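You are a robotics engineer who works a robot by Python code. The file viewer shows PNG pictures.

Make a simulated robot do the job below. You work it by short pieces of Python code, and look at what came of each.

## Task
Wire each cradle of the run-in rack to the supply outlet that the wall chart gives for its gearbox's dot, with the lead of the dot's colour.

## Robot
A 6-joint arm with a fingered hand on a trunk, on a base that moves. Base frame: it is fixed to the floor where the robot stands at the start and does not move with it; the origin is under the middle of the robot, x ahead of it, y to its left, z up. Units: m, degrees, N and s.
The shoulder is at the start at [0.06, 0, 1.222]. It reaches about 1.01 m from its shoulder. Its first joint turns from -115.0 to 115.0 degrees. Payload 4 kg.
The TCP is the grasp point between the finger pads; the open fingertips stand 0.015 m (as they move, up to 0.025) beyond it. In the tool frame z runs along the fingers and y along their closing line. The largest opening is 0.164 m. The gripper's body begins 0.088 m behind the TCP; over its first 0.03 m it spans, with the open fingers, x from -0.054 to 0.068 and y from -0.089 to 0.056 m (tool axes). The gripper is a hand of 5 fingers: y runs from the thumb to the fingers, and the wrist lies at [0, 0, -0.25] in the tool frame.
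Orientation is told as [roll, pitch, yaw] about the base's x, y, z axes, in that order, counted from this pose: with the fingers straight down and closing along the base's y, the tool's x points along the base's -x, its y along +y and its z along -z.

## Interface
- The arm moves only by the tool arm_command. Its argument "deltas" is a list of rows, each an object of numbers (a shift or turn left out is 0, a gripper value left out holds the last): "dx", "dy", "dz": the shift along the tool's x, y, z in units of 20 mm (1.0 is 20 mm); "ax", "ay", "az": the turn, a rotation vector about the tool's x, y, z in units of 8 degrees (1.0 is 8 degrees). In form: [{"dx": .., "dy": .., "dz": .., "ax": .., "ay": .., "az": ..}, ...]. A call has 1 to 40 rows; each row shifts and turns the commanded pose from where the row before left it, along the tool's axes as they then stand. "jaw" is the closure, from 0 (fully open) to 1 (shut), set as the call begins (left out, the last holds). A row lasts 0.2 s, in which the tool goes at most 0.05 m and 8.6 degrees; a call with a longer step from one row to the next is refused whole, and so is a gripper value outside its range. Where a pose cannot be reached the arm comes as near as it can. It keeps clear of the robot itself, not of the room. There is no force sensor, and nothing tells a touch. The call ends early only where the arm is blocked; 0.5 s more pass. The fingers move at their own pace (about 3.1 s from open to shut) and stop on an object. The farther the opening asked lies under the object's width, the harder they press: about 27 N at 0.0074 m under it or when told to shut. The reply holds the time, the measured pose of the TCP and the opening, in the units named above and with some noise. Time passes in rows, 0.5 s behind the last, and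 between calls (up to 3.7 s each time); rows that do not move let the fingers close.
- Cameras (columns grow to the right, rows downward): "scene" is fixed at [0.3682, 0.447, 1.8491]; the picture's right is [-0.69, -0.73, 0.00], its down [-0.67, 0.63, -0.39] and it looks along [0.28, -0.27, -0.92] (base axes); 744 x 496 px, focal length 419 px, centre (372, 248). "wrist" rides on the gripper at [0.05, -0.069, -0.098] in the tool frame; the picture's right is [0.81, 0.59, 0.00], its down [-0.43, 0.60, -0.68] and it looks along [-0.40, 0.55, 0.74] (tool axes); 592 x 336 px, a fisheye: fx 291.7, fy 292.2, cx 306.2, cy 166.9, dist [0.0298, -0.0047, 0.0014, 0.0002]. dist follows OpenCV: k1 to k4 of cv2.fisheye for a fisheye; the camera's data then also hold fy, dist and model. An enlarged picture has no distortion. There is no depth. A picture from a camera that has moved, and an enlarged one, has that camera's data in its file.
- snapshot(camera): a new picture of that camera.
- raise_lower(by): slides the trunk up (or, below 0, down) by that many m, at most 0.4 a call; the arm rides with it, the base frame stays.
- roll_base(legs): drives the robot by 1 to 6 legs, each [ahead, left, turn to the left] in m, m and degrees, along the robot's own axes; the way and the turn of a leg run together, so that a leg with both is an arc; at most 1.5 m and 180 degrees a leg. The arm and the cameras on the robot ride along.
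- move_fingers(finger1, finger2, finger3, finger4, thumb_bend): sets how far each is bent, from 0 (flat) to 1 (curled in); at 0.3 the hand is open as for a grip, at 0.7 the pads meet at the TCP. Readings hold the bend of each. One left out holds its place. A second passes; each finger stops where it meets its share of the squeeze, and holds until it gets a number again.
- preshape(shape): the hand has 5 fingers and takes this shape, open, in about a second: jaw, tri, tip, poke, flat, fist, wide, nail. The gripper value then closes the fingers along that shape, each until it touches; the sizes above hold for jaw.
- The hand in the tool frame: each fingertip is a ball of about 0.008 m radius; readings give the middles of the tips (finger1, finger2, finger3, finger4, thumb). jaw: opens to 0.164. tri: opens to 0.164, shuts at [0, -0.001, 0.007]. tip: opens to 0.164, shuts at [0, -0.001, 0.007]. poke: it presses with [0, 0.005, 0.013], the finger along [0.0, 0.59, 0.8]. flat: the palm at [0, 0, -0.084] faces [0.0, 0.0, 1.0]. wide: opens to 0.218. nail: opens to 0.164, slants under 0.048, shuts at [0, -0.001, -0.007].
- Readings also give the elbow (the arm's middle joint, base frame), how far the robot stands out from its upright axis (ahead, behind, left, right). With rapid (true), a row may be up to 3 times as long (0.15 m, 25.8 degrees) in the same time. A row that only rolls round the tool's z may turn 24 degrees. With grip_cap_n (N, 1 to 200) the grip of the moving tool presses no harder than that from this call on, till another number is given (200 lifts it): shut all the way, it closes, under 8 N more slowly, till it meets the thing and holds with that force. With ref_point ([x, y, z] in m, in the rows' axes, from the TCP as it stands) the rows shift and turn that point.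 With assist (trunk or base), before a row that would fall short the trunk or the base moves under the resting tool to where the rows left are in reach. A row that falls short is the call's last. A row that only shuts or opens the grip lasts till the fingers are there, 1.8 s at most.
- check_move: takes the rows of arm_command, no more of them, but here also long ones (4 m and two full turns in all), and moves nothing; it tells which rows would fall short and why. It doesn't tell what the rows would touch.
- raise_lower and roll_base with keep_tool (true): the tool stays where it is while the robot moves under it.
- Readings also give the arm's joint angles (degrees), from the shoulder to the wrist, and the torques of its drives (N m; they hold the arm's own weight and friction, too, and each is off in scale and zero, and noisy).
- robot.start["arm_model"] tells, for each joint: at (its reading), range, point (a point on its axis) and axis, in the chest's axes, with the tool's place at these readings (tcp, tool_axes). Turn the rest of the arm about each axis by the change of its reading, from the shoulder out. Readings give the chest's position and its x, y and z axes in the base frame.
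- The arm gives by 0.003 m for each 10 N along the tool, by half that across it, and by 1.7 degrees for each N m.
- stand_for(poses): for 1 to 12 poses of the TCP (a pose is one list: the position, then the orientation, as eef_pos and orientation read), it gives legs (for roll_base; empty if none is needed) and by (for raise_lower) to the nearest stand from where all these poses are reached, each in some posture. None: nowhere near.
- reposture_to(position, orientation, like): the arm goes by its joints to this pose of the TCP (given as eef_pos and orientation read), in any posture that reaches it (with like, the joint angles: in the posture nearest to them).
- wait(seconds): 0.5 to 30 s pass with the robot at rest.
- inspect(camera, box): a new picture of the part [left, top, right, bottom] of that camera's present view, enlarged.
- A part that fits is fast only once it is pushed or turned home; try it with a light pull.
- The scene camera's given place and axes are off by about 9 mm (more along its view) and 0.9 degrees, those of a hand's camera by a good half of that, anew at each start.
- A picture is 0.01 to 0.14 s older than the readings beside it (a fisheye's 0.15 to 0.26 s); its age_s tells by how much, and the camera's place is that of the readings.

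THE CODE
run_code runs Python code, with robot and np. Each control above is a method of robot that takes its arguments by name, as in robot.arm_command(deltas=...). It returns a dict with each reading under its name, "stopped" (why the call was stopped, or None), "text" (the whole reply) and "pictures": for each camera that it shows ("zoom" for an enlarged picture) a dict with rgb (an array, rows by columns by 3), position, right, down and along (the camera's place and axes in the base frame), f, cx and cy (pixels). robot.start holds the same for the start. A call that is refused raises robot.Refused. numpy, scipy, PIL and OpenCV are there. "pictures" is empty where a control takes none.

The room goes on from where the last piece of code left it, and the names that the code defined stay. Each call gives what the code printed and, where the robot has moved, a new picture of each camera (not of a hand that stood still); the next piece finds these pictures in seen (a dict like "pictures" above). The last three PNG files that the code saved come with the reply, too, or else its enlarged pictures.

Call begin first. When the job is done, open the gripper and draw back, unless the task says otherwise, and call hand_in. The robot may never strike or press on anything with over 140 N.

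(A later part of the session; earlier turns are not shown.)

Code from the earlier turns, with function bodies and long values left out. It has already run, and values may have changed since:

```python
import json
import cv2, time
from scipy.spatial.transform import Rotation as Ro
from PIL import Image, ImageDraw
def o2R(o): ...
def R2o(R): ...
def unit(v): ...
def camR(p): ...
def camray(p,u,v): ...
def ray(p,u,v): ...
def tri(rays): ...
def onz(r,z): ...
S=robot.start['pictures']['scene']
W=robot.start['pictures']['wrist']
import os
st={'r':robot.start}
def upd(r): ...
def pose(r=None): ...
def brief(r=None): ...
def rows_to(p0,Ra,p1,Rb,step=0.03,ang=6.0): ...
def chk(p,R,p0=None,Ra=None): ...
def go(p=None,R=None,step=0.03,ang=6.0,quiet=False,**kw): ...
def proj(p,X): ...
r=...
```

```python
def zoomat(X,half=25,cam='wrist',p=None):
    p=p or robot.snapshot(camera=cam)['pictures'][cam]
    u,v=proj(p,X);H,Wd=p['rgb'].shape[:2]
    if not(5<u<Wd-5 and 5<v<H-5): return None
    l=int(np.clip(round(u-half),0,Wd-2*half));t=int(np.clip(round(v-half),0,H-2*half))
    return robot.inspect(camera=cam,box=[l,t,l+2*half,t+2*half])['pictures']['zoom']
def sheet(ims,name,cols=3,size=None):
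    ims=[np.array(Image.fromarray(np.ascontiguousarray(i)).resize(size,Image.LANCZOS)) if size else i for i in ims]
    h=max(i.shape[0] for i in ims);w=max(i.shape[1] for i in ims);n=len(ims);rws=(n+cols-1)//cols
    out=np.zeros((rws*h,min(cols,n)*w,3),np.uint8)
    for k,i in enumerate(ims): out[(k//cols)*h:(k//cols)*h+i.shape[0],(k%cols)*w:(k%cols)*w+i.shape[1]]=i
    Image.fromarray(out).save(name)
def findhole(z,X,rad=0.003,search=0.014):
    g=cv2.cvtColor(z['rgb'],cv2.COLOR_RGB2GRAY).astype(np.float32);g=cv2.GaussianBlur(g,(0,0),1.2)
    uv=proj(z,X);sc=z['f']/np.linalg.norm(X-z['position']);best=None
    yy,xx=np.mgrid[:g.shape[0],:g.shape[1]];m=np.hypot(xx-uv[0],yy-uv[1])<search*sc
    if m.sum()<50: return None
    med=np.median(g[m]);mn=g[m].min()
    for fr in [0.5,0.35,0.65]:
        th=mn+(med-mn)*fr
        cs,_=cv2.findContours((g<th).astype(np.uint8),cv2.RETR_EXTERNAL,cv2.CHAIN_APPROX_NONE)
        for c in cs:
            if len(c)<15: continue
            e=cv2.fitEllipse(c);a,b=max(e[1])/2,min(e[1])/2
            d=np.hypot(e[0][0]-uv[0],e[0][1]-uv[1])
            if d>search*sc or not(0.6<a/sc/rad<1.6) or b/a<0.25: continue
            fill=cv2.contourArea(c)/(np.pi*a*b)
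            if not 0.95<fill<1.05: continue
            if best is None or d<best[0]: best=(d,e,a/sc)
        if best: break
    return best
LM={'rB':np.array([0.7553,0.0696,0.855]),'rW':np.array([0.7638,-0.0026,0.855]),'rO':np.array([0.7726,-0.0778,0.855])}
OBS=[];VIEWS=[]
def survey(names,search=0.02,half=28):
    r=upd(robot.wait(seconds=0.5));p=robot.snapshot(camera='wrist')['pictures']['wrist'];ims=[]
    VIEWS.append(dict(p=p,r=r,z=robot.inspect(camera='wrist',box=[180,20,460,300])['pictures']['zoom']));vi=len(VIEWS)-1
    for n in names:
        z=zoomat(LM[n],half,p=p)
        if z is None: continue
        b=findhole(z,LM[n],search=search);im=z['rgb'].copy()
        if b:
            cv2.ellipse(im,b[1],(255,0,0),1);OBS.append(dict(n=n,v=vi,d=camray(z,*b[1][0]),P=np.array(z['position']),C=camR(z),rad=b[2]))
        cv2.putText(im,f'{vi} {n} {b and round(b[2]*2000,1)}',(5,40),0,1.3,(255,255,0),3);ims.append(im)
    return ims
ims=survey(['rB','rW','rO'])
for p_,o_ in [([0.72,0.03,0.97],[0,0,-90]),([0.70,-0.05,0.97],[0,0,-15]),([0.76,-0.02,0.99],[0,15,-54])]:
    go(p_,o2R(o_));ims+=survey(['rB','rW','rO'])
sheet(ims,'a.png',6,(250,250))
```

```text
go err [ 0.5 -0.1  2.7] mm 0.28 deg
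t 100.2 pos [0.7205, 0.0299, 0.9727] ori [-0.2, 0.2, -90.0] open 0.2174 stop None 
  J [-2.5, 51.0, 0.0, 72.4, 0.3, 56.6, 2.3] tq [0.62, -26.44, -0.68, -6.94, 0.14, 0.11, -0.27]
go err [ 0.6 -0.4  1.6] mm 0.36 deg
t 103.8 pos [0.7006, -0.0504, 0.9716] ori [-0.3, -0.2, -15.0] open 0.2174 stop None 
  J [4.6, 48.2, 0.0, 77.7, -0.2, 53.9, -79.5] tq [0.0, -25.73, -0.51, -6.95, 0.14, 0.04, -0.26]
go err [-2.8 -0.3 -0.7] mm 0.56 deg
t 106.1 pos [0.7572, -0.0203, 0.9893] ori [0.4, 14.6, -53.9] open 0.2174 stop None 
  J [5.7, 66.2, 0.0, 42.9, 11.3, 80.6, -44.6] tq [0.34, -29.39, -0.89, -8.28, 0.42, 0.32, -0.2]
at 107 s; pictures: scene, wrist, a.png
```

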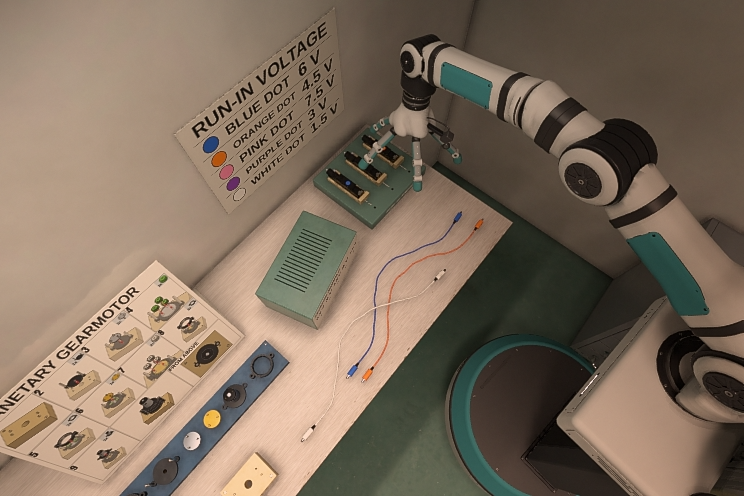

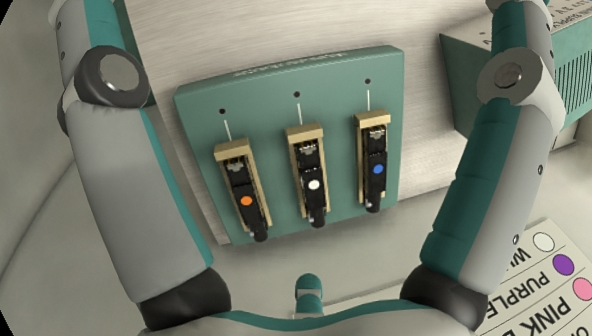

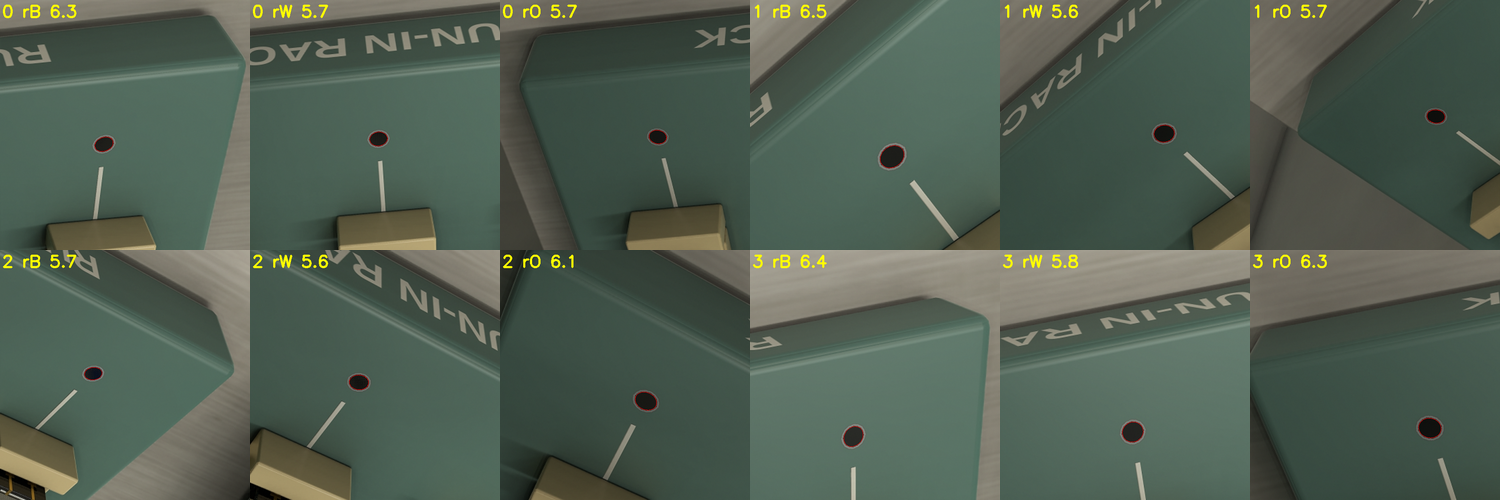

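```python
from scipy.optimize import least_squares
CAL={'t':np.zeros(3),'r':np.zeros(3)}   # hand-camera correction, in camera axes
def ba(verbose=True,pw=0.0006,aw=0.15):
    names=[n for n in LM if sum(o['n']==n for o in OBS)>=2];ob=[o for o in OBS if o['n'] in names]
    vs=sorted(set(o['v'] for o in ob))
    def res(x):
        t,rv=x[:3],x[3:6];dR=Ro.from_rotvec(rv).as_matrix();X=x[6:6+3*len(names)].reshape(-1,3);E=x[6+3*len(names):].reshape(-1,6);out=[]
        for o in ob:
            e=E[vs.index(o['v'])];C=Ro.from_rotvec(e[3:]).as_matrix()@o['C']
            P=o['P']+e[:3]+C@t;c=(C@dR).T@(X[names.index(o['n'])]-P)
            out+=list((c[:2]/c[2]-o['d'][:2]/o['d'][2])/0.0005)
        out+=list(t/0.005)+list(rv/0.01)+list((E[:,:3]/pw).ravel())+list((E[:,3:]/np.radians(aw)).ravel())
        return np.array(out)
    x0=np.r_[CAL['t'],CAL['r'],np.concatenate([LM[n] for n in names]),np.zeros(6*len(vs))]
    s=least_squares(res,x0,loss='soft_l1');x=s.x;CAL['t'],CAL['r']=x[:3],x[3:6]
    cov=np.linalg.inv(s.jac.T@s.jac);sd=np.sqrt(np.diag(cov))
    for i,n in enumerate(names): LM[n]=x[6+3*i:9+3*i]
    if verbose:
        print('t',x[:3]*1000,'+-',sd[:3]*1000,'r',np.degrees(x[3:6]),'+-',np.degrees(sd[3:6]),'rms',np.sqrt(np.mean(s.fun[:2*len(ob)]**2)))
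        for i,n in enumerate(names): print(n,LM[n],sd[6+3*i:9+3*i]*1000)
        E=x[6+3*len(names):].reshape(-1,6);print('pose errs rms',np.sqrt((E[:,:3]**2).mean(0))*1000,np.degrees(np.sqrt((E[:,3:]**2).mean(0))))
    return s
ims=[]
for p_,o_ in [([0.72,-0.03,0.99],[0,0,-130]),([0.72,-0.04,0.97],[0,-15,20]),([0.73,0.0,0.95],[0,-20,-54])]:
    go(p_,o2R(o_));ims+=survey(['rB','rW','rO'])
s=ba()
go([0.58,0.05,1.0],o2R([0,-10,-40]))
go([0.56,0.24,0.96],o2R([0,-15,-32]))
sheet(ims,'a.png',6,(250,250))
```

```text
go err [-1.2  0.4  2. ] mm 0.24 deg
t 109.6 pos [0.7188, -0.0296, 0.992] ori [-0.1, 0.1, -130.2] open 0.2174 stop None 
  J [2.8, 49.4, 0.0, 72.3, 0.2, 58.3, 37.3] tq [0.41, -26.92, -1.05, -7.46, 0.08, -0.01, -0.31]
go err [-0.2 -0.1 -0.2] mm 0.41 deg
t 115.6 pos [0.7198, -0.0401, 0.9698] ori [-0.2, -14.9, 20.4] open 0.2174 stop None 
  J [5.9, 43.5, 0.0, 87.9, 11.1, 35.6, -124.6] tq [0.76, -25.37, -0.93, -6.96, 0.21, -0.2, -0.18]
go err [-2.1 -0.9 -0.1] mm 0.41 deg
t 119.1 pos [0.7279, -0.0009, 0.9499] ori [-0.3, -20.0, -53.6] open 0.2174 stop None 
  J [-6.2, 48.8, 0.0, 82.6, -26.5, 41.6, -11.1] tq [1.13, -26.38, -0.76, -6.73, -0.34, -0.13, -0.25]
t [ -0.5176  -0.1154 -13.6393] +- [1.3868 1.7126 2.3082] r [ 0.1014 -0.2339  0.1472] +- [0.201  0.3089 0.3949] rms 0.19460383926830568
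rB [0.7703 0.0746 0.8375] [1.0313 1.2875 2.5696]
rW [0.7791 0.0001 0.8373] [0.782  0.7506 2.5339]
rO [ 0.7879 -0.0746  0.8372] [0.9473 0.8459 2.5677]
pose errs rms [0.1264 0.185  0.3482] [0.0271 0.0633 0.0547]
go err [ 1.2 -2.2  2.3] mm 0.21 deg
t 121.3 pos [0.5812, 0.0478, 1.0023] ori [-0.2, -10.0, -39.9] open 0.2174 stop None 
  J [-8.8, 26.2, 0.0, 111.3, -12.8, 36.6, -31.3] tq [0.64, -19.53, -0.68, -6.0, -0.02, 0.0, -0.26]
go err [-1.5  0.  -0.6] mm 0.43 deg
t 123.2 pos [0.5585, 0.24, 0.9594] ori [-0.3, -15.0, -31.6] open 0.2174 stop None 
  J [-31.7, 34.6, 0.0, 105.8, -23.8, 35.4, -7.6] tq [0.78, -21.86, -0.6, -5.41, -0.08, -0.11, -0.28]
at 123 s; pictures: scene, wrist, a.png
```

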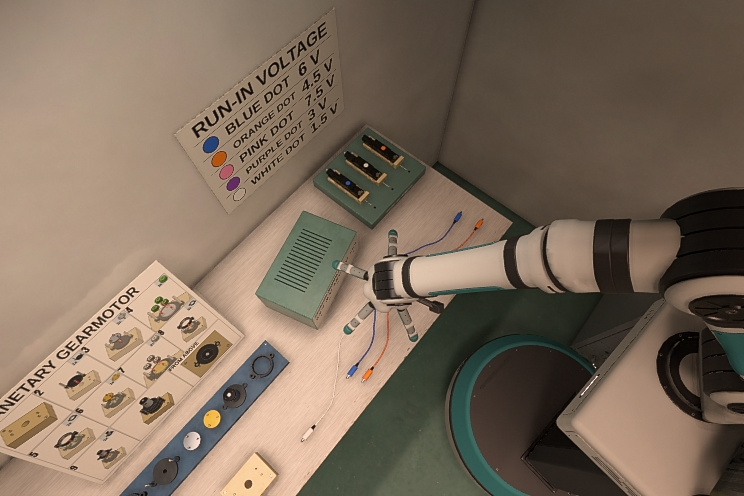

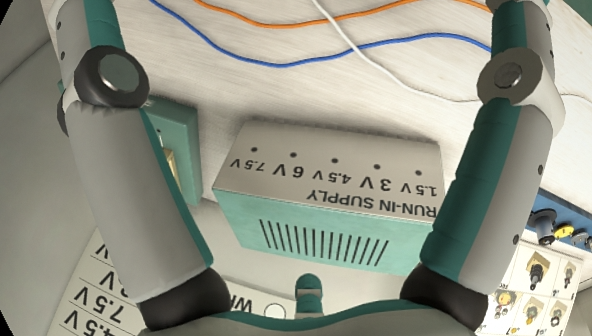

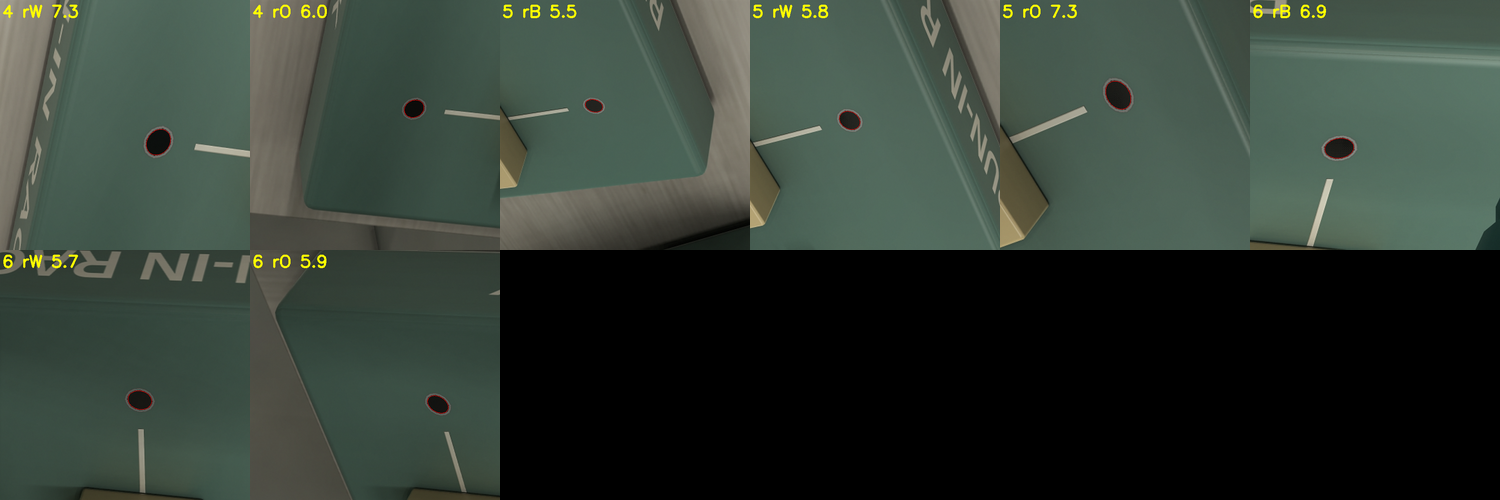

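```python
def corr(p):
    if p.get('cor'): return p
    q=dict(p);C=camR(p)
    if np.linalg.norm(np.array(p['position'])-S['position'])<1e-3: c=SCAL
    else: c=CAL
    q['position']=np.array(p['position'])+C@c['t'];C2=C@Ro.from_rotvec(c['r']).as_matrix()
    q['right'],q['down'],q['along']=C2.T;q['cor']=True;return q
SCAL={'t':np.zeros(3),'r':np.zeros(3)}
p=corr(seen['wrist']);W0=corr(W)
for n,a,b in [('s1.5',(418,173),(379,277)),('s3',(377,166),(365,272)),('s4.5',(334,160),(350,268)),('s6',(293,154),(335,263))]:
    x,e=tri([ray(p,*a),ray(W0,*b)]);print(n,x,e);LM[n]=x
LM['s7.5']=2*LM['s6']-LM['s4.5']
def survey(names,search=0.012,half=28):
    r=upd(robot.wait(seconds=0.5));p=robot.snapshot(camera='wrist')['pictures']['wrist'];ims=[]
    VIEWS.append(dict(p=p,r=r,z=robot.inspect(camera='wrist',box=[180,20,460,300])['pictures']['zoom']));vi=len(VIEWS)-1
    for n in names:
        z=zoomat(LM[n],half,p=corr(p))
        if z is None: continue
        b=findhole(corr(z),LM[n],search=search);im=z['rgb'].copy()
        if b:
            cv2.ellipse(im,b[1],(255,0,0),1);OBS.append(dict(n=n,v=vi,d=camray(z,*b[1][0]),P=np.array(z['position']),C=camR(z),rad=b[2]))
        cv2.putText(im,f'{vi} {n} {b and round(b[2]*2000,1)}',(5,40),0,1.3,(255,255,0),3);ims.append(im)
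    return ims
SN=['s1.5','s3','s4.5','s6','s7.5']
ims=survey(SN)
sheet(ims,'a.png',5,(300,300))
```

```text
s1.5 [0.6531 0.3796 0.853 ] [np.float64(0.011680642062669944), np.float64(0.011680642062669899)]
s3 [0.6699 0.3373 0.8512] [np.float64(0.010394477103804348), np.float64(0.010394477103804438)]
s4.5 [0.6852 0.2929 0.8538] [np.float64(0.00989945612417609), np.float64(0.009899456124175896)]
s6 [0.6984 0.2504 0.8559] [np.float64(0.008751817255335623), np.float64(0.008751817255335723)]
at 124 s; pictures: scene, wrist, a.png
```

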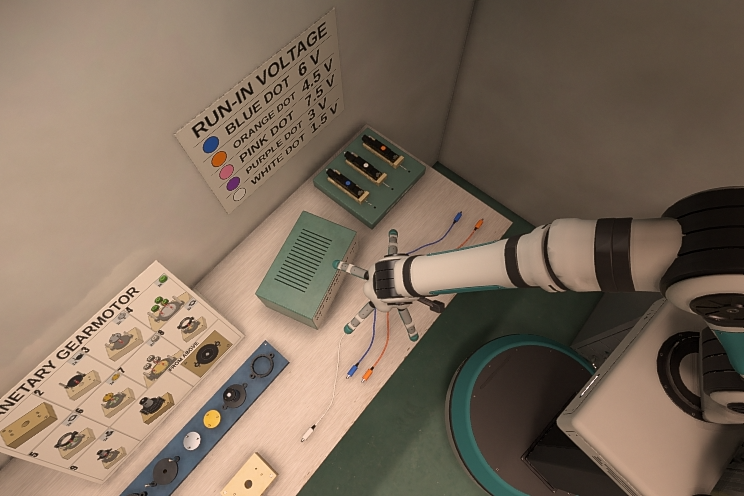

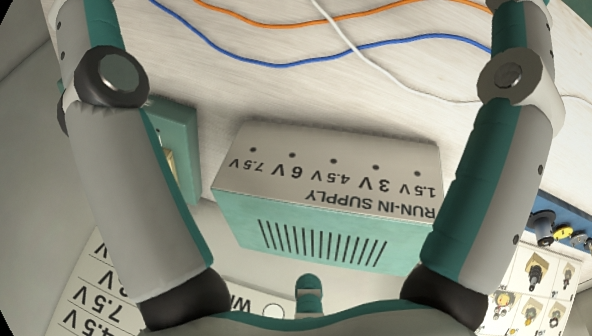

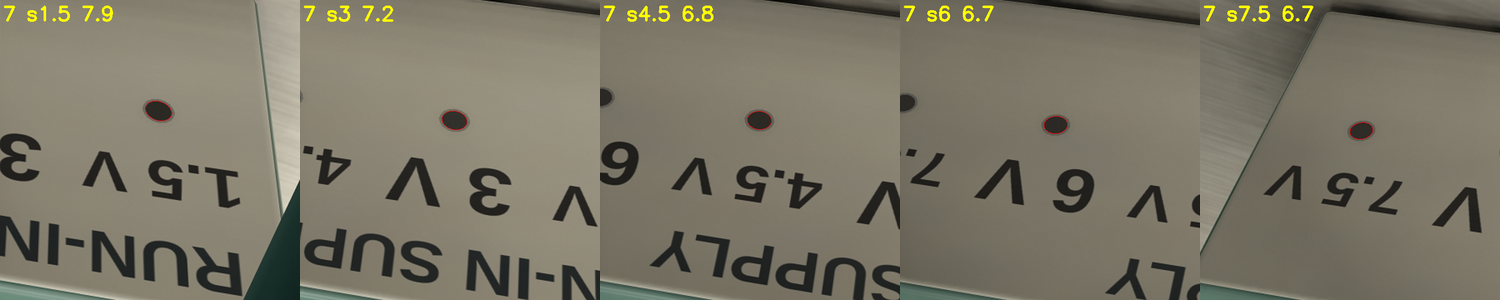

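```python
ims=[]
for p_,o_ in [([0.55,0.25,0.95],[0,-35,-32]),([0.58,0.33,0.97],[0,-10,-70]),([0.60,0.19,0.97],[0,-10,0]),([0.50,0.2,0.95],[20,-25,-40])]:
    go(p_,o2R(o_));ims+=survey(SN,search=0.016);s=ba(False)
s=ba()
sheet(ims,'a.png',5,(240,240))
```

```text
go err [-1.5 -0.8  1.8] mm 0.32 deg
t 124.9 pos [0.5485, 0.2492, 0.9518] ori [-0.2, -34.8, -31.7] open 0.2174 stop None 
  J [-41.4, 36.7, 0.0, 111.5, -61.8, 38.3, 35.4] tq [0.1, -21.39, -0.96, -4.45, -0.34, 0.45, -0.25]
go err [-2.5  0.4  1.2] mm 0.39 deg
t 127.3 pos [0.5775, 0.3304, 0.9712] ori [-0.3, -9.8, -70.1] open 0.2174 stop None 
  J [-36.2, 45.9, 0.0, 82.3, -11.3, 55.2, 23.0] tq [0.49, -26.43, -0.64, -6.37, -0.09, 0.07, -0.25]
go err [-1.2 -1.5  1.9] mm 0.52 deg
t 130.5 pos [0.5988, 0.1885, 0.9719] ori [0.1, -9.6, 0.3] open 0.2174 stop None 
  J [-20.7, 33.8, 0.0, 104.1, -5.9, 33.0, -64.9] tq [0.03, -21.39, -1.06, -6.41, -0.09, -0.11, -0.24]
go err [ 0.  -1.4  3.3] mm 0.36 deg
t 133.2 pos [0.5, 0.1986, 0.9533] ori [19.8, -25.0, -39.6] open 0.2174 stop None 
  J [-32.4, 24.1, 0.0, 134.5, -111.1, 17.0, 85.6] tq [0.72, -16.53, -0.57, -4.0, 0.02, 0.41, -0.23]
t [ -0.7464   0.2192 -14.5494] +- [1.2255 1.2811 2.116 ] r [ 0.1366 -0.1269  0.0377] +- [0.1619 0.2363 0.3036] rms 0.1577650401212281
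rB [0.7702 0.0752 0.8372] [0.9149 1.1419 2.0996]
rW [0.7792 0.0004 0.8371] [0.7633 0.6374 2.0455]
rO [ 0.7882 -0.0746  0.837 ] [0.8606 0.7546 2.0885]
s1.5 [0.6395 0.3731 0.8521] [1.0896 1.0939 1.7013]
s3 [0.6571 0.3316 0.8522] [1.0122 0.8909 1.6085]
s4.5 [0.6746 0.2902 0.8522] [1.0016 0.7578 1.5526]
s6 [0.6922 0.2486 0.8522] [1.0727 0.7188 1.5343]
s7.5 [0.7098 0.2071 0.8522] [1.2243 0.7858 1.555 ]
pose errs rms [0.2646 0.1934 0.2863] [0.0342 0.0474 0.0452]
at 134 s; pictures: scene, wrist, a.png
```

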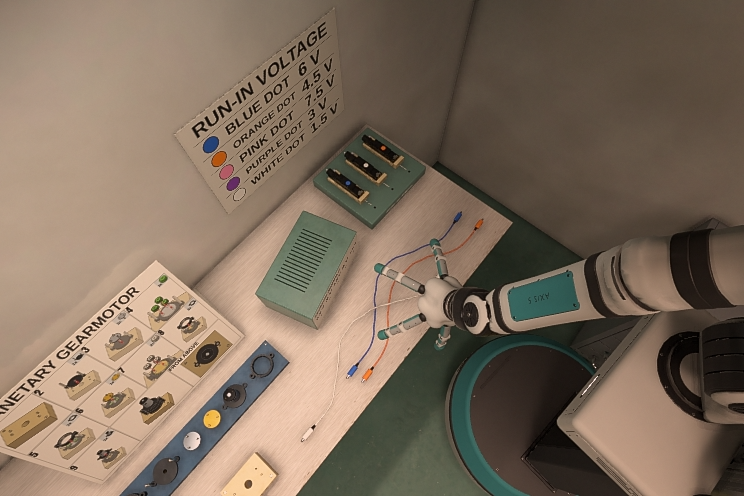

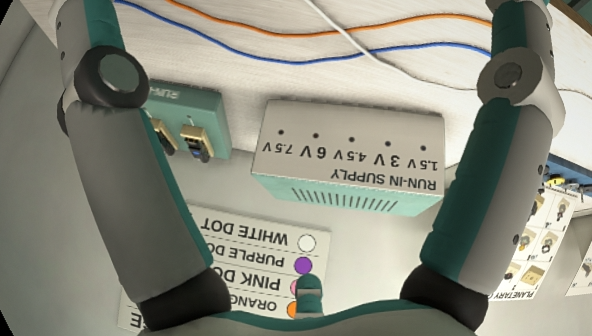

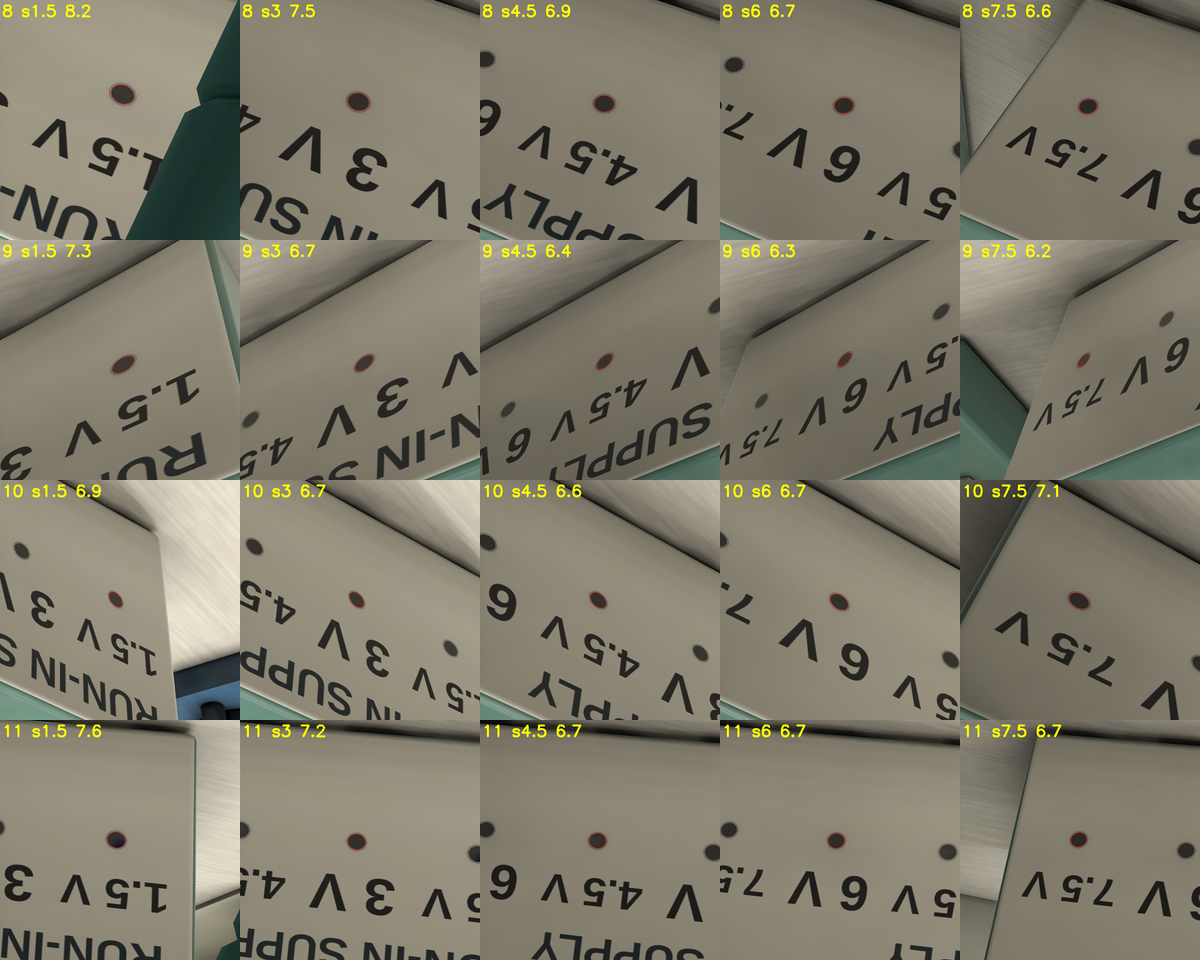

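```python
for n in SN: print(n,proj(W0,LM[n]),proj(corr(W),LM[n]))
s=ba(pw=0.0004,aw=0.08)
PV=[]
def views(pts,half=30):
    r=upd(robot.wait(seconds=0.5));p=robot.snapshot(camera='wrist')['pictures']['wrist'];out={}
    for n,X in pts.items():
        z=zoomat(X,half,p=corr(p))
        if z is not None: out[n]=z
    out['big']=robot.inspect(camera='wrist',box=[180,20,460,300])['pictures']['zoom']
    PV.append(out);return out
PL={'b1':onz(ray(corr(W),265,111),0.806),'o1':onz(ray(corr(W),285,76),0.806),'w1':onz(ray(corr(W),371,154),0.806)};print(PL)
ims=[]
for p_,o_ in [([0.52,-0.07,0.92],[0,0,-54]),([0.56,-0.05,0.92],[0,0,-130]),([0.55,-0.11,0.92],[0,0,10])]:
    go(p_,o2R(o_));v=views(PL);ims+=[v[k]['rgb'] if k in v else np.zeros((592,592,3),np.uint8) for k in PL]
sheet(ims,'a.png',3,(400,400))
```

```text
s1.5 [385.4204 269.5353] [384.7074 269.5742]
s3 [371.0669 265.6556] [370.3772 265.6669]
s4.5 [355.5297 261.3119] [354.867  261.2941]
s6 [338.7403 256.4504] [338.1088 256.4021]
s7.5 [320.667  251.0213] [320.071 250.941]
t [ -1.0155   0.449  -14.7888] +- [0.9628 0.9261 1.5053] r [ 0.1627 -0.0998  0.1316] +- [0.1145 0.1787 0.2285] rms 0.24690481974197967
rB [0.7704 0.0753 0.8372] [0.6517 0.8476 1.4929]
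rW [0.7794 0.0004 0.837 ] [0.5424 0.4353 1.4605]
rO [ 0.7883 -0.0747  0.8368] [0.61   0.5241 1.4835]
s1.5 [0.6395 0.3731 0.8525] [0.7164 0.7474 1.1802]
s3 [0.657  0.3316 0.8525] [0.6592 0.5971 1.1058]
s4.5 [0.6745 0.2901 0.8525] [0.6484 0.4983 1.0574]
s6 [0.692  0.2486 0.8524] [0.6928 0.4746 1.0357]
s7.5 [0.7096 0.207  0.8523] [0.7909 0.5349 1.042 ]
pose errs rms [0.2497 0.1952 0.2524] [0.0248 0.0366 0.0279]
{'b1': array([ 0.6061, -0.0832,  0.806 ]), 'o1': array([ 0.5492, -0.1088,  0.806 ]), 'w1': array([0.521 , 0.0777, 0.806 ])}
go err [-2.5  0.8  3.1] mm 0.17 deg
t 136.9 pos [0.5175, -0.0692, 0.9231] ori [-0.1, 0.1, -53.9] open 0.2174 stop None 
  J [8.8, 32.1, 0.0, 116.8, 0.1, 31.2, -45.0] tq [0.15, -20.35, -0.78, -4.33, 0.0, 0.05, -0.19]
go err [-0.3 -0.3  2.2] mm 0.36 deg
t 140.5 pos [0.5597, -0.0503, 0.9222] ori [-0.2, -0.3, -130.0] open 0.2174 stop None 
  J [5.8, 36.2, 0.0, 109.2, -0.1, 34.9, 34.3] tq [0.5, -20.96, -0.86, -5.26, -0.03, 0.11, -0.19]
go err [-0.4 -1.   1.6] mm 0.49 deg
t 146.2 pos [0.5496, -0.111, 0.9216] ori [0.2, 0.4, 9.8] open 0.2174 stop None 
  J [12.8, 36.3, 0.0, 109.2, 0.0, 34.9, -112.6] tq [0.81, -20.89, -0.83, -5.16, -0.02, 0.08, -0.17]
at 147 s; pictures: scene, wrist, a.png
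```

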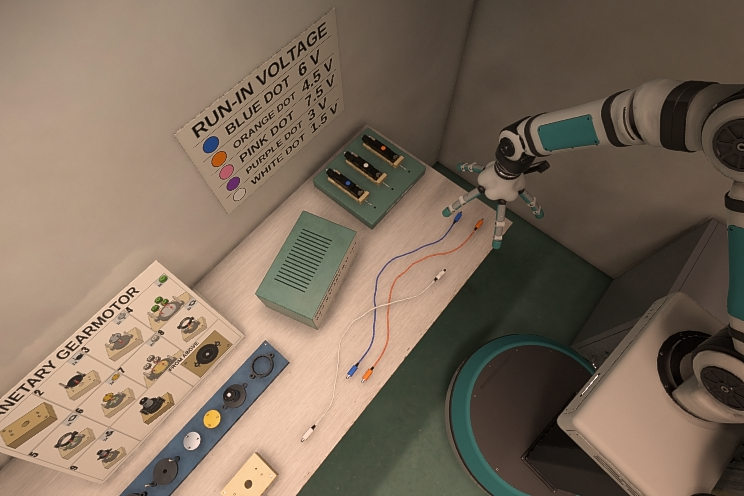

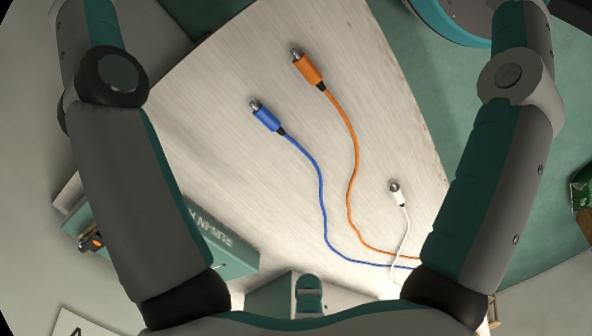

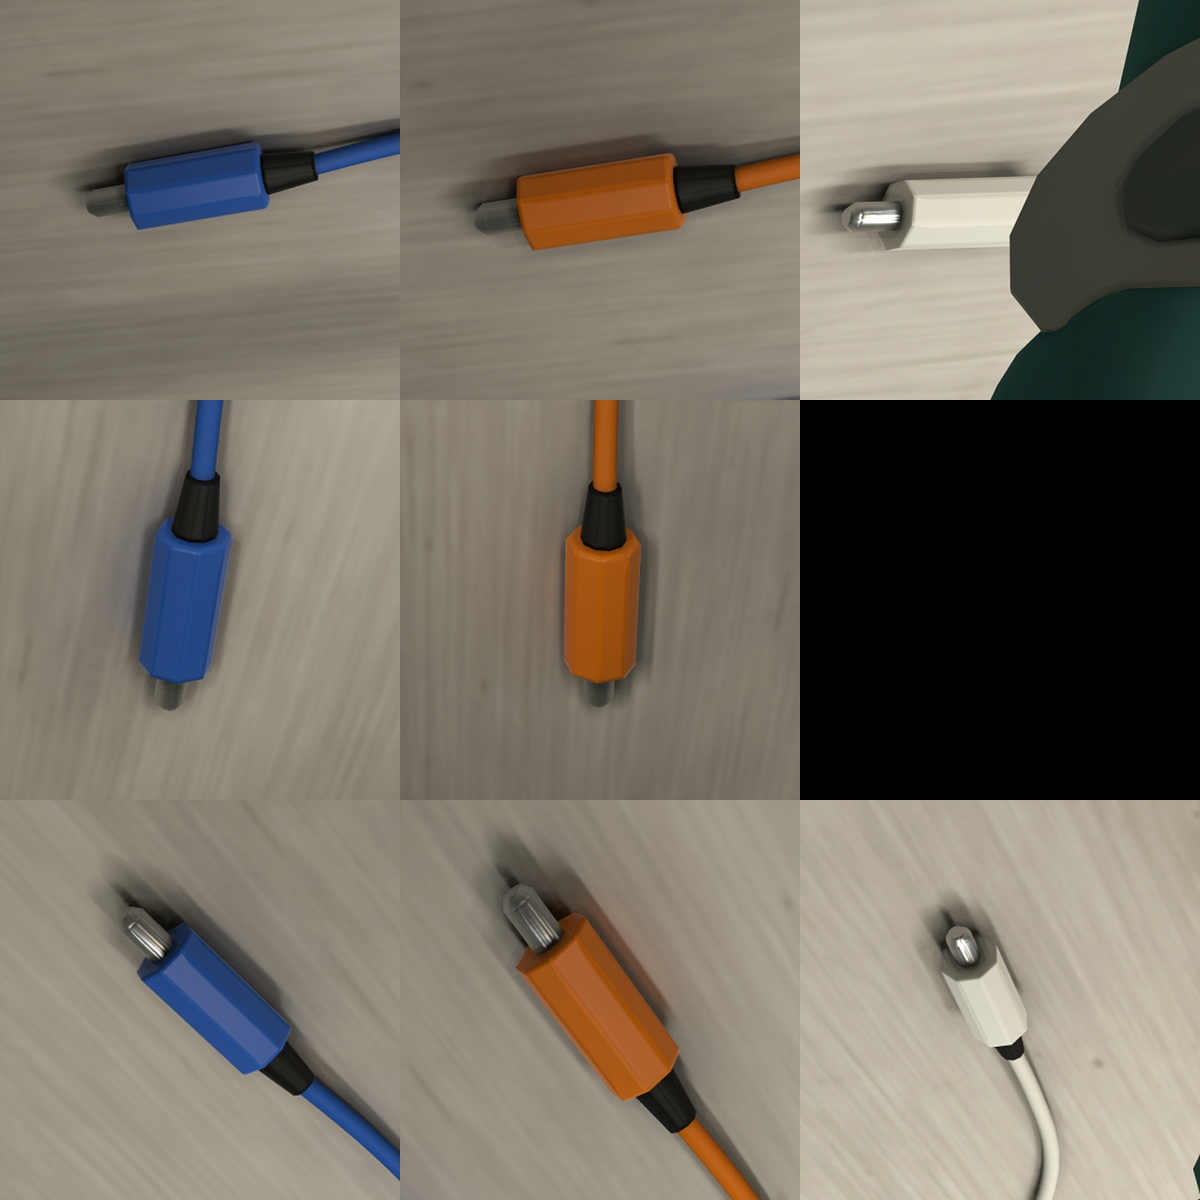

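```python
k=592/400
def T(n,pts):
    return tri([ray(corr(PV[i][n]),u*k,v*k) for i,(u,v) in pts.items()])
a=T('o1',{0:(73,218),1:(199,303),2:(113,85)});b=T('o1',{0:(338,179),1:(205,89),2:(285,323)});print(a,b,np.linalg.norm(a[0]-b[0]))
a=T('b1',{0:(85,203),1:(169,306),2:(126,109)});b=T('b1',{0:(316,165),1:(203,77),2:(305,285)});print(a,b,np.linalg.norm(a[0]-b[0]))
def ortho(p,c,z,half=0.05,res=0.0002,ax=None):
    p=corr(p);n=int(2*half/res);ii,jj=np.mgrid[:n,:n]
    X=np.stack([c[0]+half-ii*res,c[1]+half-jj*res,np.full(ii.shape,z)],-1)
    cc=(X-p['position'])@camR(p);u=p['cx']+p['f']*cc[...,0]/cc[...,2];v=p['cy']+p.get('fy',p['f'])*cc[...,1]/cc[...,2]
    return cv2.remap(p['rgb'],u.astype(np.float32),v.astype(np.float32),cv2.INTER_LINEAR)
def hp(im):
    g=cv2.cvtColor(im,cv2.COLOR_RGB2GRAY).astype(np.float32);return cv2.GaussianBlur(g,(0,0),1)-cv2.GaussianBlur(g,(0,0),6)
for c in [(0.578,-0.10),(0.56,-0.14),(0.585,-0.05)]:
    zs=np.arange(0.790,0.822,0.0005);sc=[]
    for z in zs:
        o=[hp(ortho(PV[i]['big'],c,z,0.011,0.0002))[10:-10,10:-10] for i in range(3)]
        sc.append([np.corrcoef(o[i].ravel(),o[j].ravel())[0,1] for i,j in[(0,1),(0,2),(1,2)]])
    sc=np.array(sc);print(c,zs[np.nanargmax(np.nan_to_num(sc),0)],np.nan_to_num(sc).max(0))
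sheet([ortho(PV[i]['o1'],(0.55,-0.11),0.812,0.03,0.0001) for i in range(3)],'a.png')
```

```text
(array([ 0.5526, -0.1315,  0.8052]), [np.float64(0.0004925687107722697), np.float64(0.00024913092241374106), np.float64(0.0003397779795718314)]) (array([ 0.545 , -0.0861,  0.8063]), [np.float64(0.0006943526653100526), np.float64(0.00022231476108439252), np.float64(0.0005509653117914396)]) 0.046053769044657765
(array([ 0.6083, -0.105 ,  0.805 ]), [np.float64(0.0006741209228845204), np.float64(0.00037679047749866247), np.float64(0.00045086356707617017)]) (array([ 0.5985, -0.0603,  0.8059]), [np.float64(0.0007534522246088586), np.float64(0.00021584398500810084), np.float64(0.0005897594672964154)]) 0.04582315829352066
(0.578, -0.1) [0.7985 0.795  0.8025] [0.8793 0.7802 0.7551]
(0.56, -0.14) [0.8055 0.796  0.8035] [0.5281 0.49   0.6111]
(0.585, -0.05) [0.7975 0.795  0.805 ] [0.7139 0.7991 0.5817]
at 147 s; pictures: a.png
```

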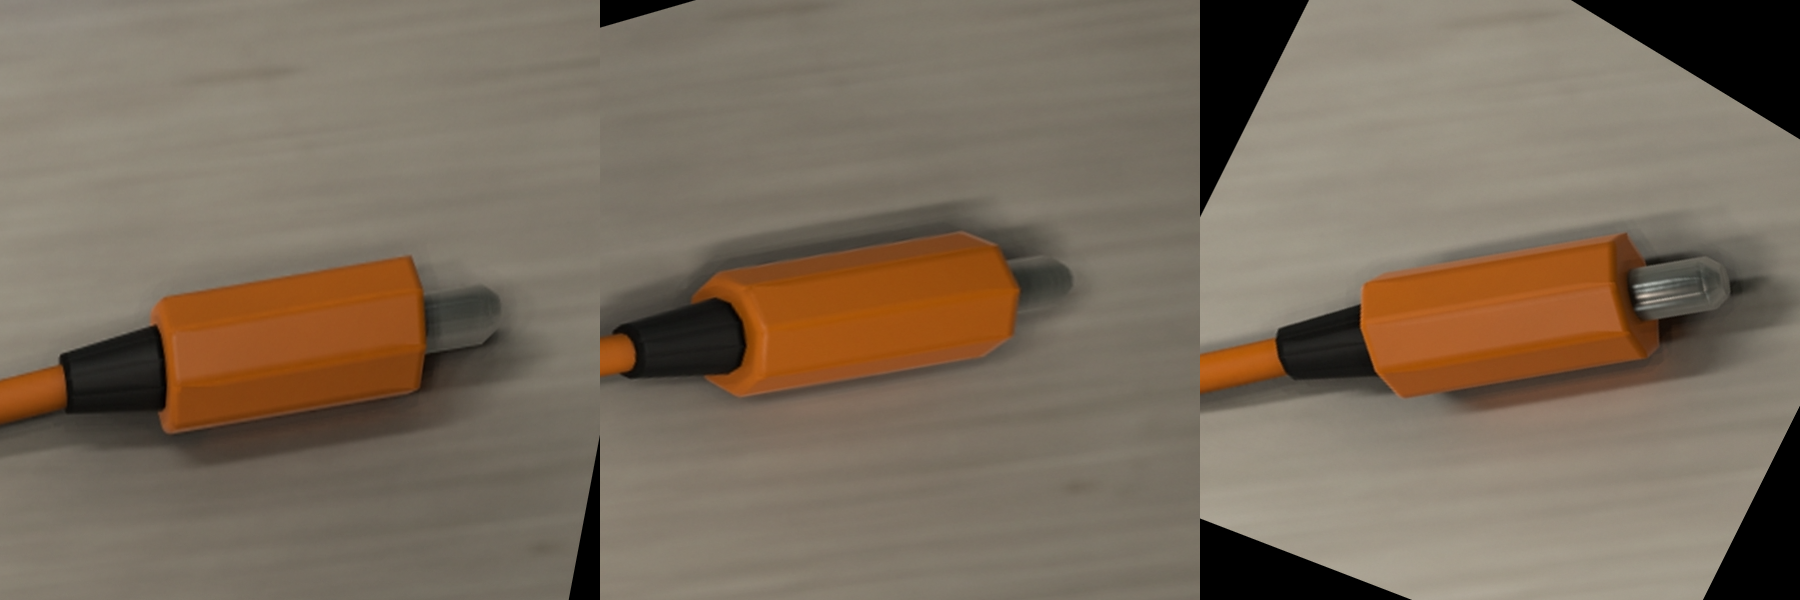

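```python
go([0.55,0.0,1.1],o2R([0,-20,0]))
Rh=o2R([0,-75,0])
print(chk([0.62,0.25,1.35],Rh))
go([0.62,0.25,1.35],Rh)
r=upd(robot.preshape(shape='jaw'))
```

```text
go err [-1.9  0.9  2.2] mm 0.25 deg
t 148.8 pos [0.5481, 0.0009, 1.1022] ori [-0.1, -20.0, -0.2] open 0.2174 stop None 
  J [-0.1, 4.8, 0.0, 125.6, -0.5, 29.5, -89.3] tq [1.05, -13.72, -0.55, -7.24, 0.07, -0.43, -0.25]
every row is in reach
fingertips at the last pose, as now bent (base frame): [[0.582, 0.213, 1.247], [0.592, 0.346, 1.288], [0.628, 0.345, 1.421], [0.639, 0.213, 1.462], [0.608, 0.133, 1.355]]
go err [ 2.5 -0.3  1.7] mm 0.28 deg
t 152.5 pos [0.6225, 0.2497, 1.3517] ori [0.6, -74.8, -0.7] open 0.2174 stop None 
  J [-37.8, -1.5, 0.0, 119.8, -102.5, 37.2, 27.3] tq [1.58, -13.82, -1.02, -8.26, -0.73, 0.5, -0.22]
at 153 s; pictures: scene, wrist
```

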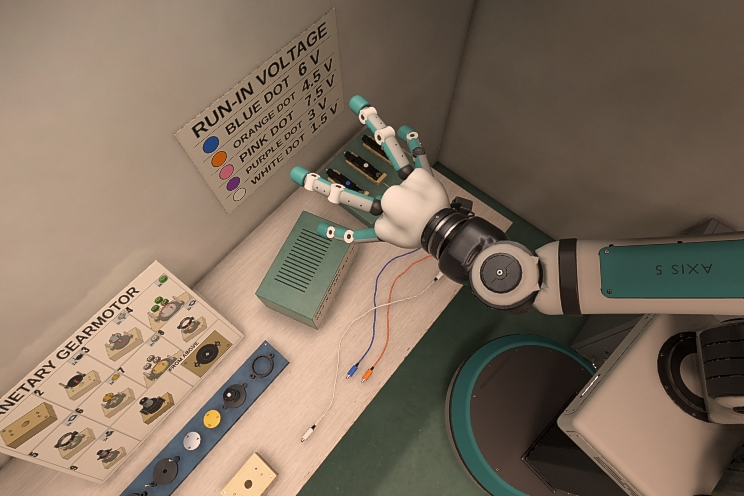

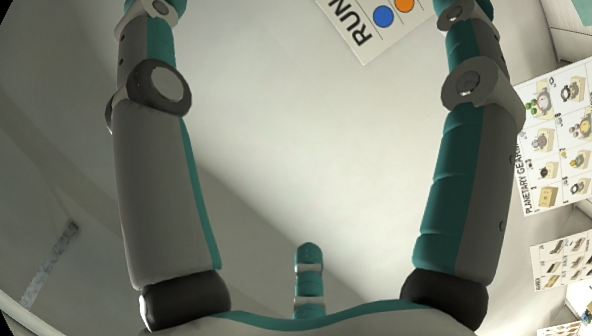

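```python
import glob
print(sorted(os.listdir('pics'))[:12])
im=Image.open(glob.glob('pics/002_zoom.png')[0]);print(im.info)
```

```text
['000_scene.json', '000_scene.png', '000_wrist.json', '000_wrist.png', '001_scene.json', '001_scene.png', '001_wrist.json', '001_wrist.png', '002_zoom.json', '002_zoom.png', '003_zoom.json', '003_zoom.png']
{}
at 153 s; pictures: none, as the robot has not moved
```

```python
def loadpic(n):
    d=json.load(open(f'pics/{n}.json'));d={k:(np.array(v) if isinstance(v,list) else v) for k,v in d.items()};d['rgb']=np.array(Image.open(f'pics/{n}.png').convert('RGB'));return d
z2,z4,z5=loadpic('002_zoom'),loadpic('004_zoom'),loadpic('005_zoom');print({k:v for k,v in z2.items() if k!='rgb'})
SP=[(z2,(390.5,372),LM['rB']),(z2,(457,302),LM['rW']),(z2,(521.5,234.5),LM['rO']),
    (z5,(462,117),np.array([0.5526,-0.1315,0.8056])),(z5,(419,176),np.array([0.545,-0.0861,0.8056])),(z5,(356,81),np.array([0.6083,-0.105,0.8056])),(z5,(315.5,141),np.array([0.5985,-0.0603,0.8056])),
    (z4,(410,410),LM['s1.5']),(z4,(440,352),LM['s3']),(z4,(470,294),LM['s4.5']),(z4,(498,236),LM['s6']),(z4,(526,180),LM['s7.5'])]
def scal(SP):
    def res(x):
        SCAL['t'],SCAL['r']=x[:3],x[3:]
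        return np.r_[np.concatenate([(proj(corr(z),X)-uv)/z['f']/0.0007 for z,uv,X in SP]),x[:3]/np.array([.006,.006,.015]),x[3:]/0.012]
    s=least_squares(res,np.zeros(6),loss='soft_l1');res(s.x);print(s.x[:3]*1000,np.degrees(s.x[3:]),np.round(s.fun,1))
scal(SP[:7])
for n in SN: print(n,proj(corr(z4),LM[n]))
im=z4['rgb'].copy()
for n in SN: cv2.circle(im,tuple(int(round(a)) for a in proj(corr(z4),LM[n])),2,(255,0,0),-1)
Image.fromarray(im[130:460,360:580]).resize((660,990),Image.LANCZOS).save('a.png')
```

```text
{'position': array([0.3682, 0.447 , 1.8491]), 'right': array([-0.6873, -0.7264,  0.    ]), 'down': array([-0.6689,  0.6329, -0.39  ]), 'along': array([ 0.2833, -0.268 , -0.9208]), 'f': 1600.0, 'cx': 379.6, 'cy': 526.5, 'age_s': 0.115}
[-2.5144  0.4636  5.6991] [ 0.012  -0.5591 -0.221 ] [-0.1  0.2  0.2  0.1  0.2 -0.1  0.4 -0.3 -0.4 -0.   0.1 -0.1 -0.4  0.1 -0.4  0.1  0.4  0.  -0.8 -0.3]
s1.5 [413.648  405.0787]
s3 [443.1206 346.545 ]
s4.5 [471.6734 289.7934]
s6 [499.3435 234.7156]
s7.5 [526.1894 181.2329]
at 153 s; pictures: a.png
```

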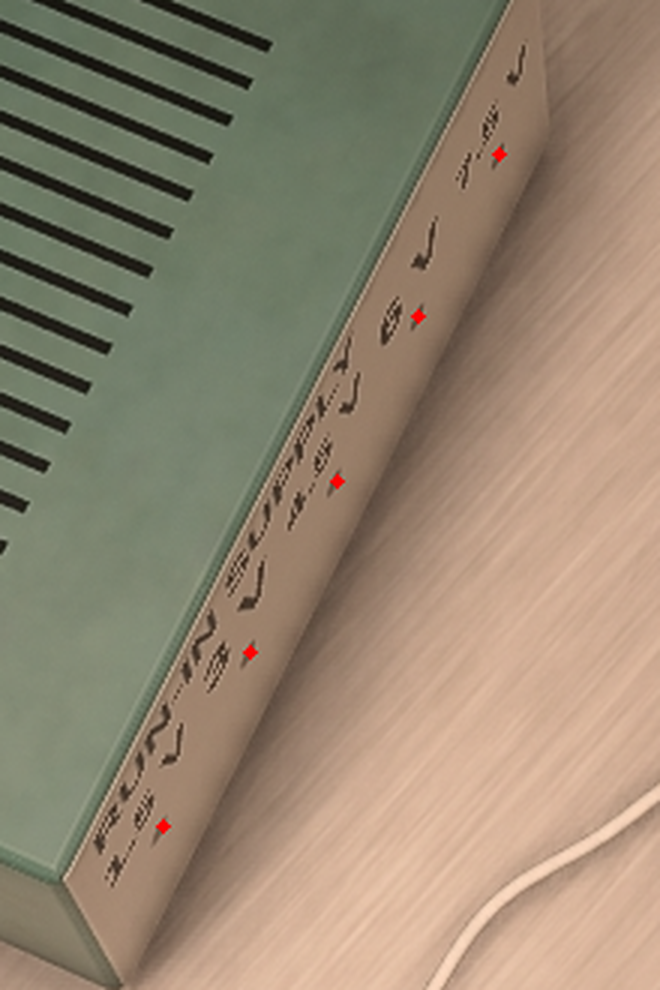

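```python
for i,n in enumerate(SN): SP[7+i]=(z4,proj(corr(z4),LM[n])+np.array([-0.9,1.2]),LM[n])
scal(SP)
def planeview(p,O,e1,e2,r1,r2,res=0.0003,grid=0.01):
    p=corr(p);a=np.arange(r1[0],r1[1],res);b=np.arange(r2[0],r2[1],res);A,B=np.meshgrid(a,b)
    X=O+A[...,None]*e1+B[...,None]*e2
    cc=(X-p['position'])@camR(p);u=p['cx']+p['f']*cc[...,0]/cc[...,2];v=p['cy']+p.get('fy',p['f'])*cc[...,1]/cc[...,2]
    im=cv2.remap(p['rgb'],u.astype(np.float32),v.astype(np.float32),cv2.INTER_LINEAR)
    if grid:
        ov=im.copy()
        for g in np.arange(np.ceil(r1[0]/grid),r1[1]/grid):
            x=int(round((g*grid-r1[0])/res));cv2.line(ov,(x,0),(x,im.shape[0]),(255,255,0) if g else (255,0,0),1)
            if g%2==0: cv2.putText(im,str(int(round(g*grid*1000))),(x+1,12),0,0.4,(255,255,0),1)
        for g in np.arange(np.ceil(r2[0]/grid),r2[1]/grid):
            y=int(round((g*grid-r2[0])/res));cv2.line(ov,(0,y),(im.shape[1],y),(255,255,0) if g else (255,0,0),1)
            if g%2==0: cv2.putText(im,str(int(round(g*grid*1000))),(1,y-1),0,0.4,(255,255,0),1)
        im=cv2.addWeighted(im,0.75,ov,0.25,0)
    return im
P=np.array([0.62,0.25,1.35]);vd=unit(S['position']-(P-[0.05,0,0]))   # toward the camera
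zt=unit(np.array([1,0,0])-vd*vd[0])
# tool azimuth 162 deg points at the camera
w=np.cross(zt,vd);az=np.radians(162)
xt=np.cos(az)*vd-np.sin(az)*w;yt=np.cross(zt,xt);Rh=np.array([xt,yt,zt]).T;print(R2o(Rh),chk(P,Rh))
go(P,Rh)
def fview(azd=54):
    upd(robot.wait(seconds=1.5));p,R=pose();z=zoomat(p+R@[0,0,-0.05],90,'scene',corr(S))
    return planeview(z,p,R@[np.cos(np.radians(azd)),np.sin(np.radians(azd)),0],R[:,2],(-0.05,0.1),(-0.13,0.03))
upd(robot.move_fingers(finger1=0,finger3=0,finger4=0,thumb_bend=0))
ims=[]
for b in [0.3,0.66,0.85,1.0]:
    upd(robot.move_fingers(finger2=b));ims.append(fview());print(st['r']['fingertips'][1])
upd(robot.move_fingers(finger2=0.3));upd(robot.wait(seconds=1))
upd(robot.preshape(shape='nail'));upd(robot.arm_command(deltas=[{}]*10,jaw=0.92));ims.append(fview())
upd(robot.preshape(shape='tip'));upd(robot.arm_command(deltas=[{}]*10,jaw=0.92));ims.append(fview())
sheet(ims,'a.png',3)
```

```text
[-1.1129 -1.3842  7.644 ] [-0.0598 -0.6125 -0.1902] [-0.6  0.5 -0.2  0.2 -0.1 -0.2  0.7 -0.2 -0.2  0.2  0.2 -0.  -0.4  0.3  0.   0.1  0.1 -0.   0.1 -0.1  0.2 -0.3  0.2 -0.4 -0.2 -0.2  0.5 -0.1 -0.9
 -0.3]
[-166.2476  -70.2998  173.2897] every row is in reach
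fingertips at the last pose, as now bent (base frame): [[0.658, 0.219, 1.275], [0.636, 0.321, 1.297], [0.601, 0.325, 1.397], [0.601, 0.226, 1.437], [0.636, 0.161, 1.361]]
go err [ 0.7 -1.3  0.4] mm 0.25 deg
t 155.2 pos [0.6207, 0.2487, 1.3504] ori [-165.8, -70.4, 172.7] open 0.1636 stop None 
  J [-33.3, 11.1, 0.0, 130.0, -154.8, 73.6, 68.7] tq [0.3, -15.53, -0.7, -6.83, -0.2, 1.15, -0.32]
[0.0529, 0.0739, 0.0065]
[0.0097, 0.0127, 0.0077]
[-0.0079, -0.0117, -0.0176]
[-0.0121, -0.0174, -0.0471]
at 184 s; pictures: scene, wrist, a.png
```

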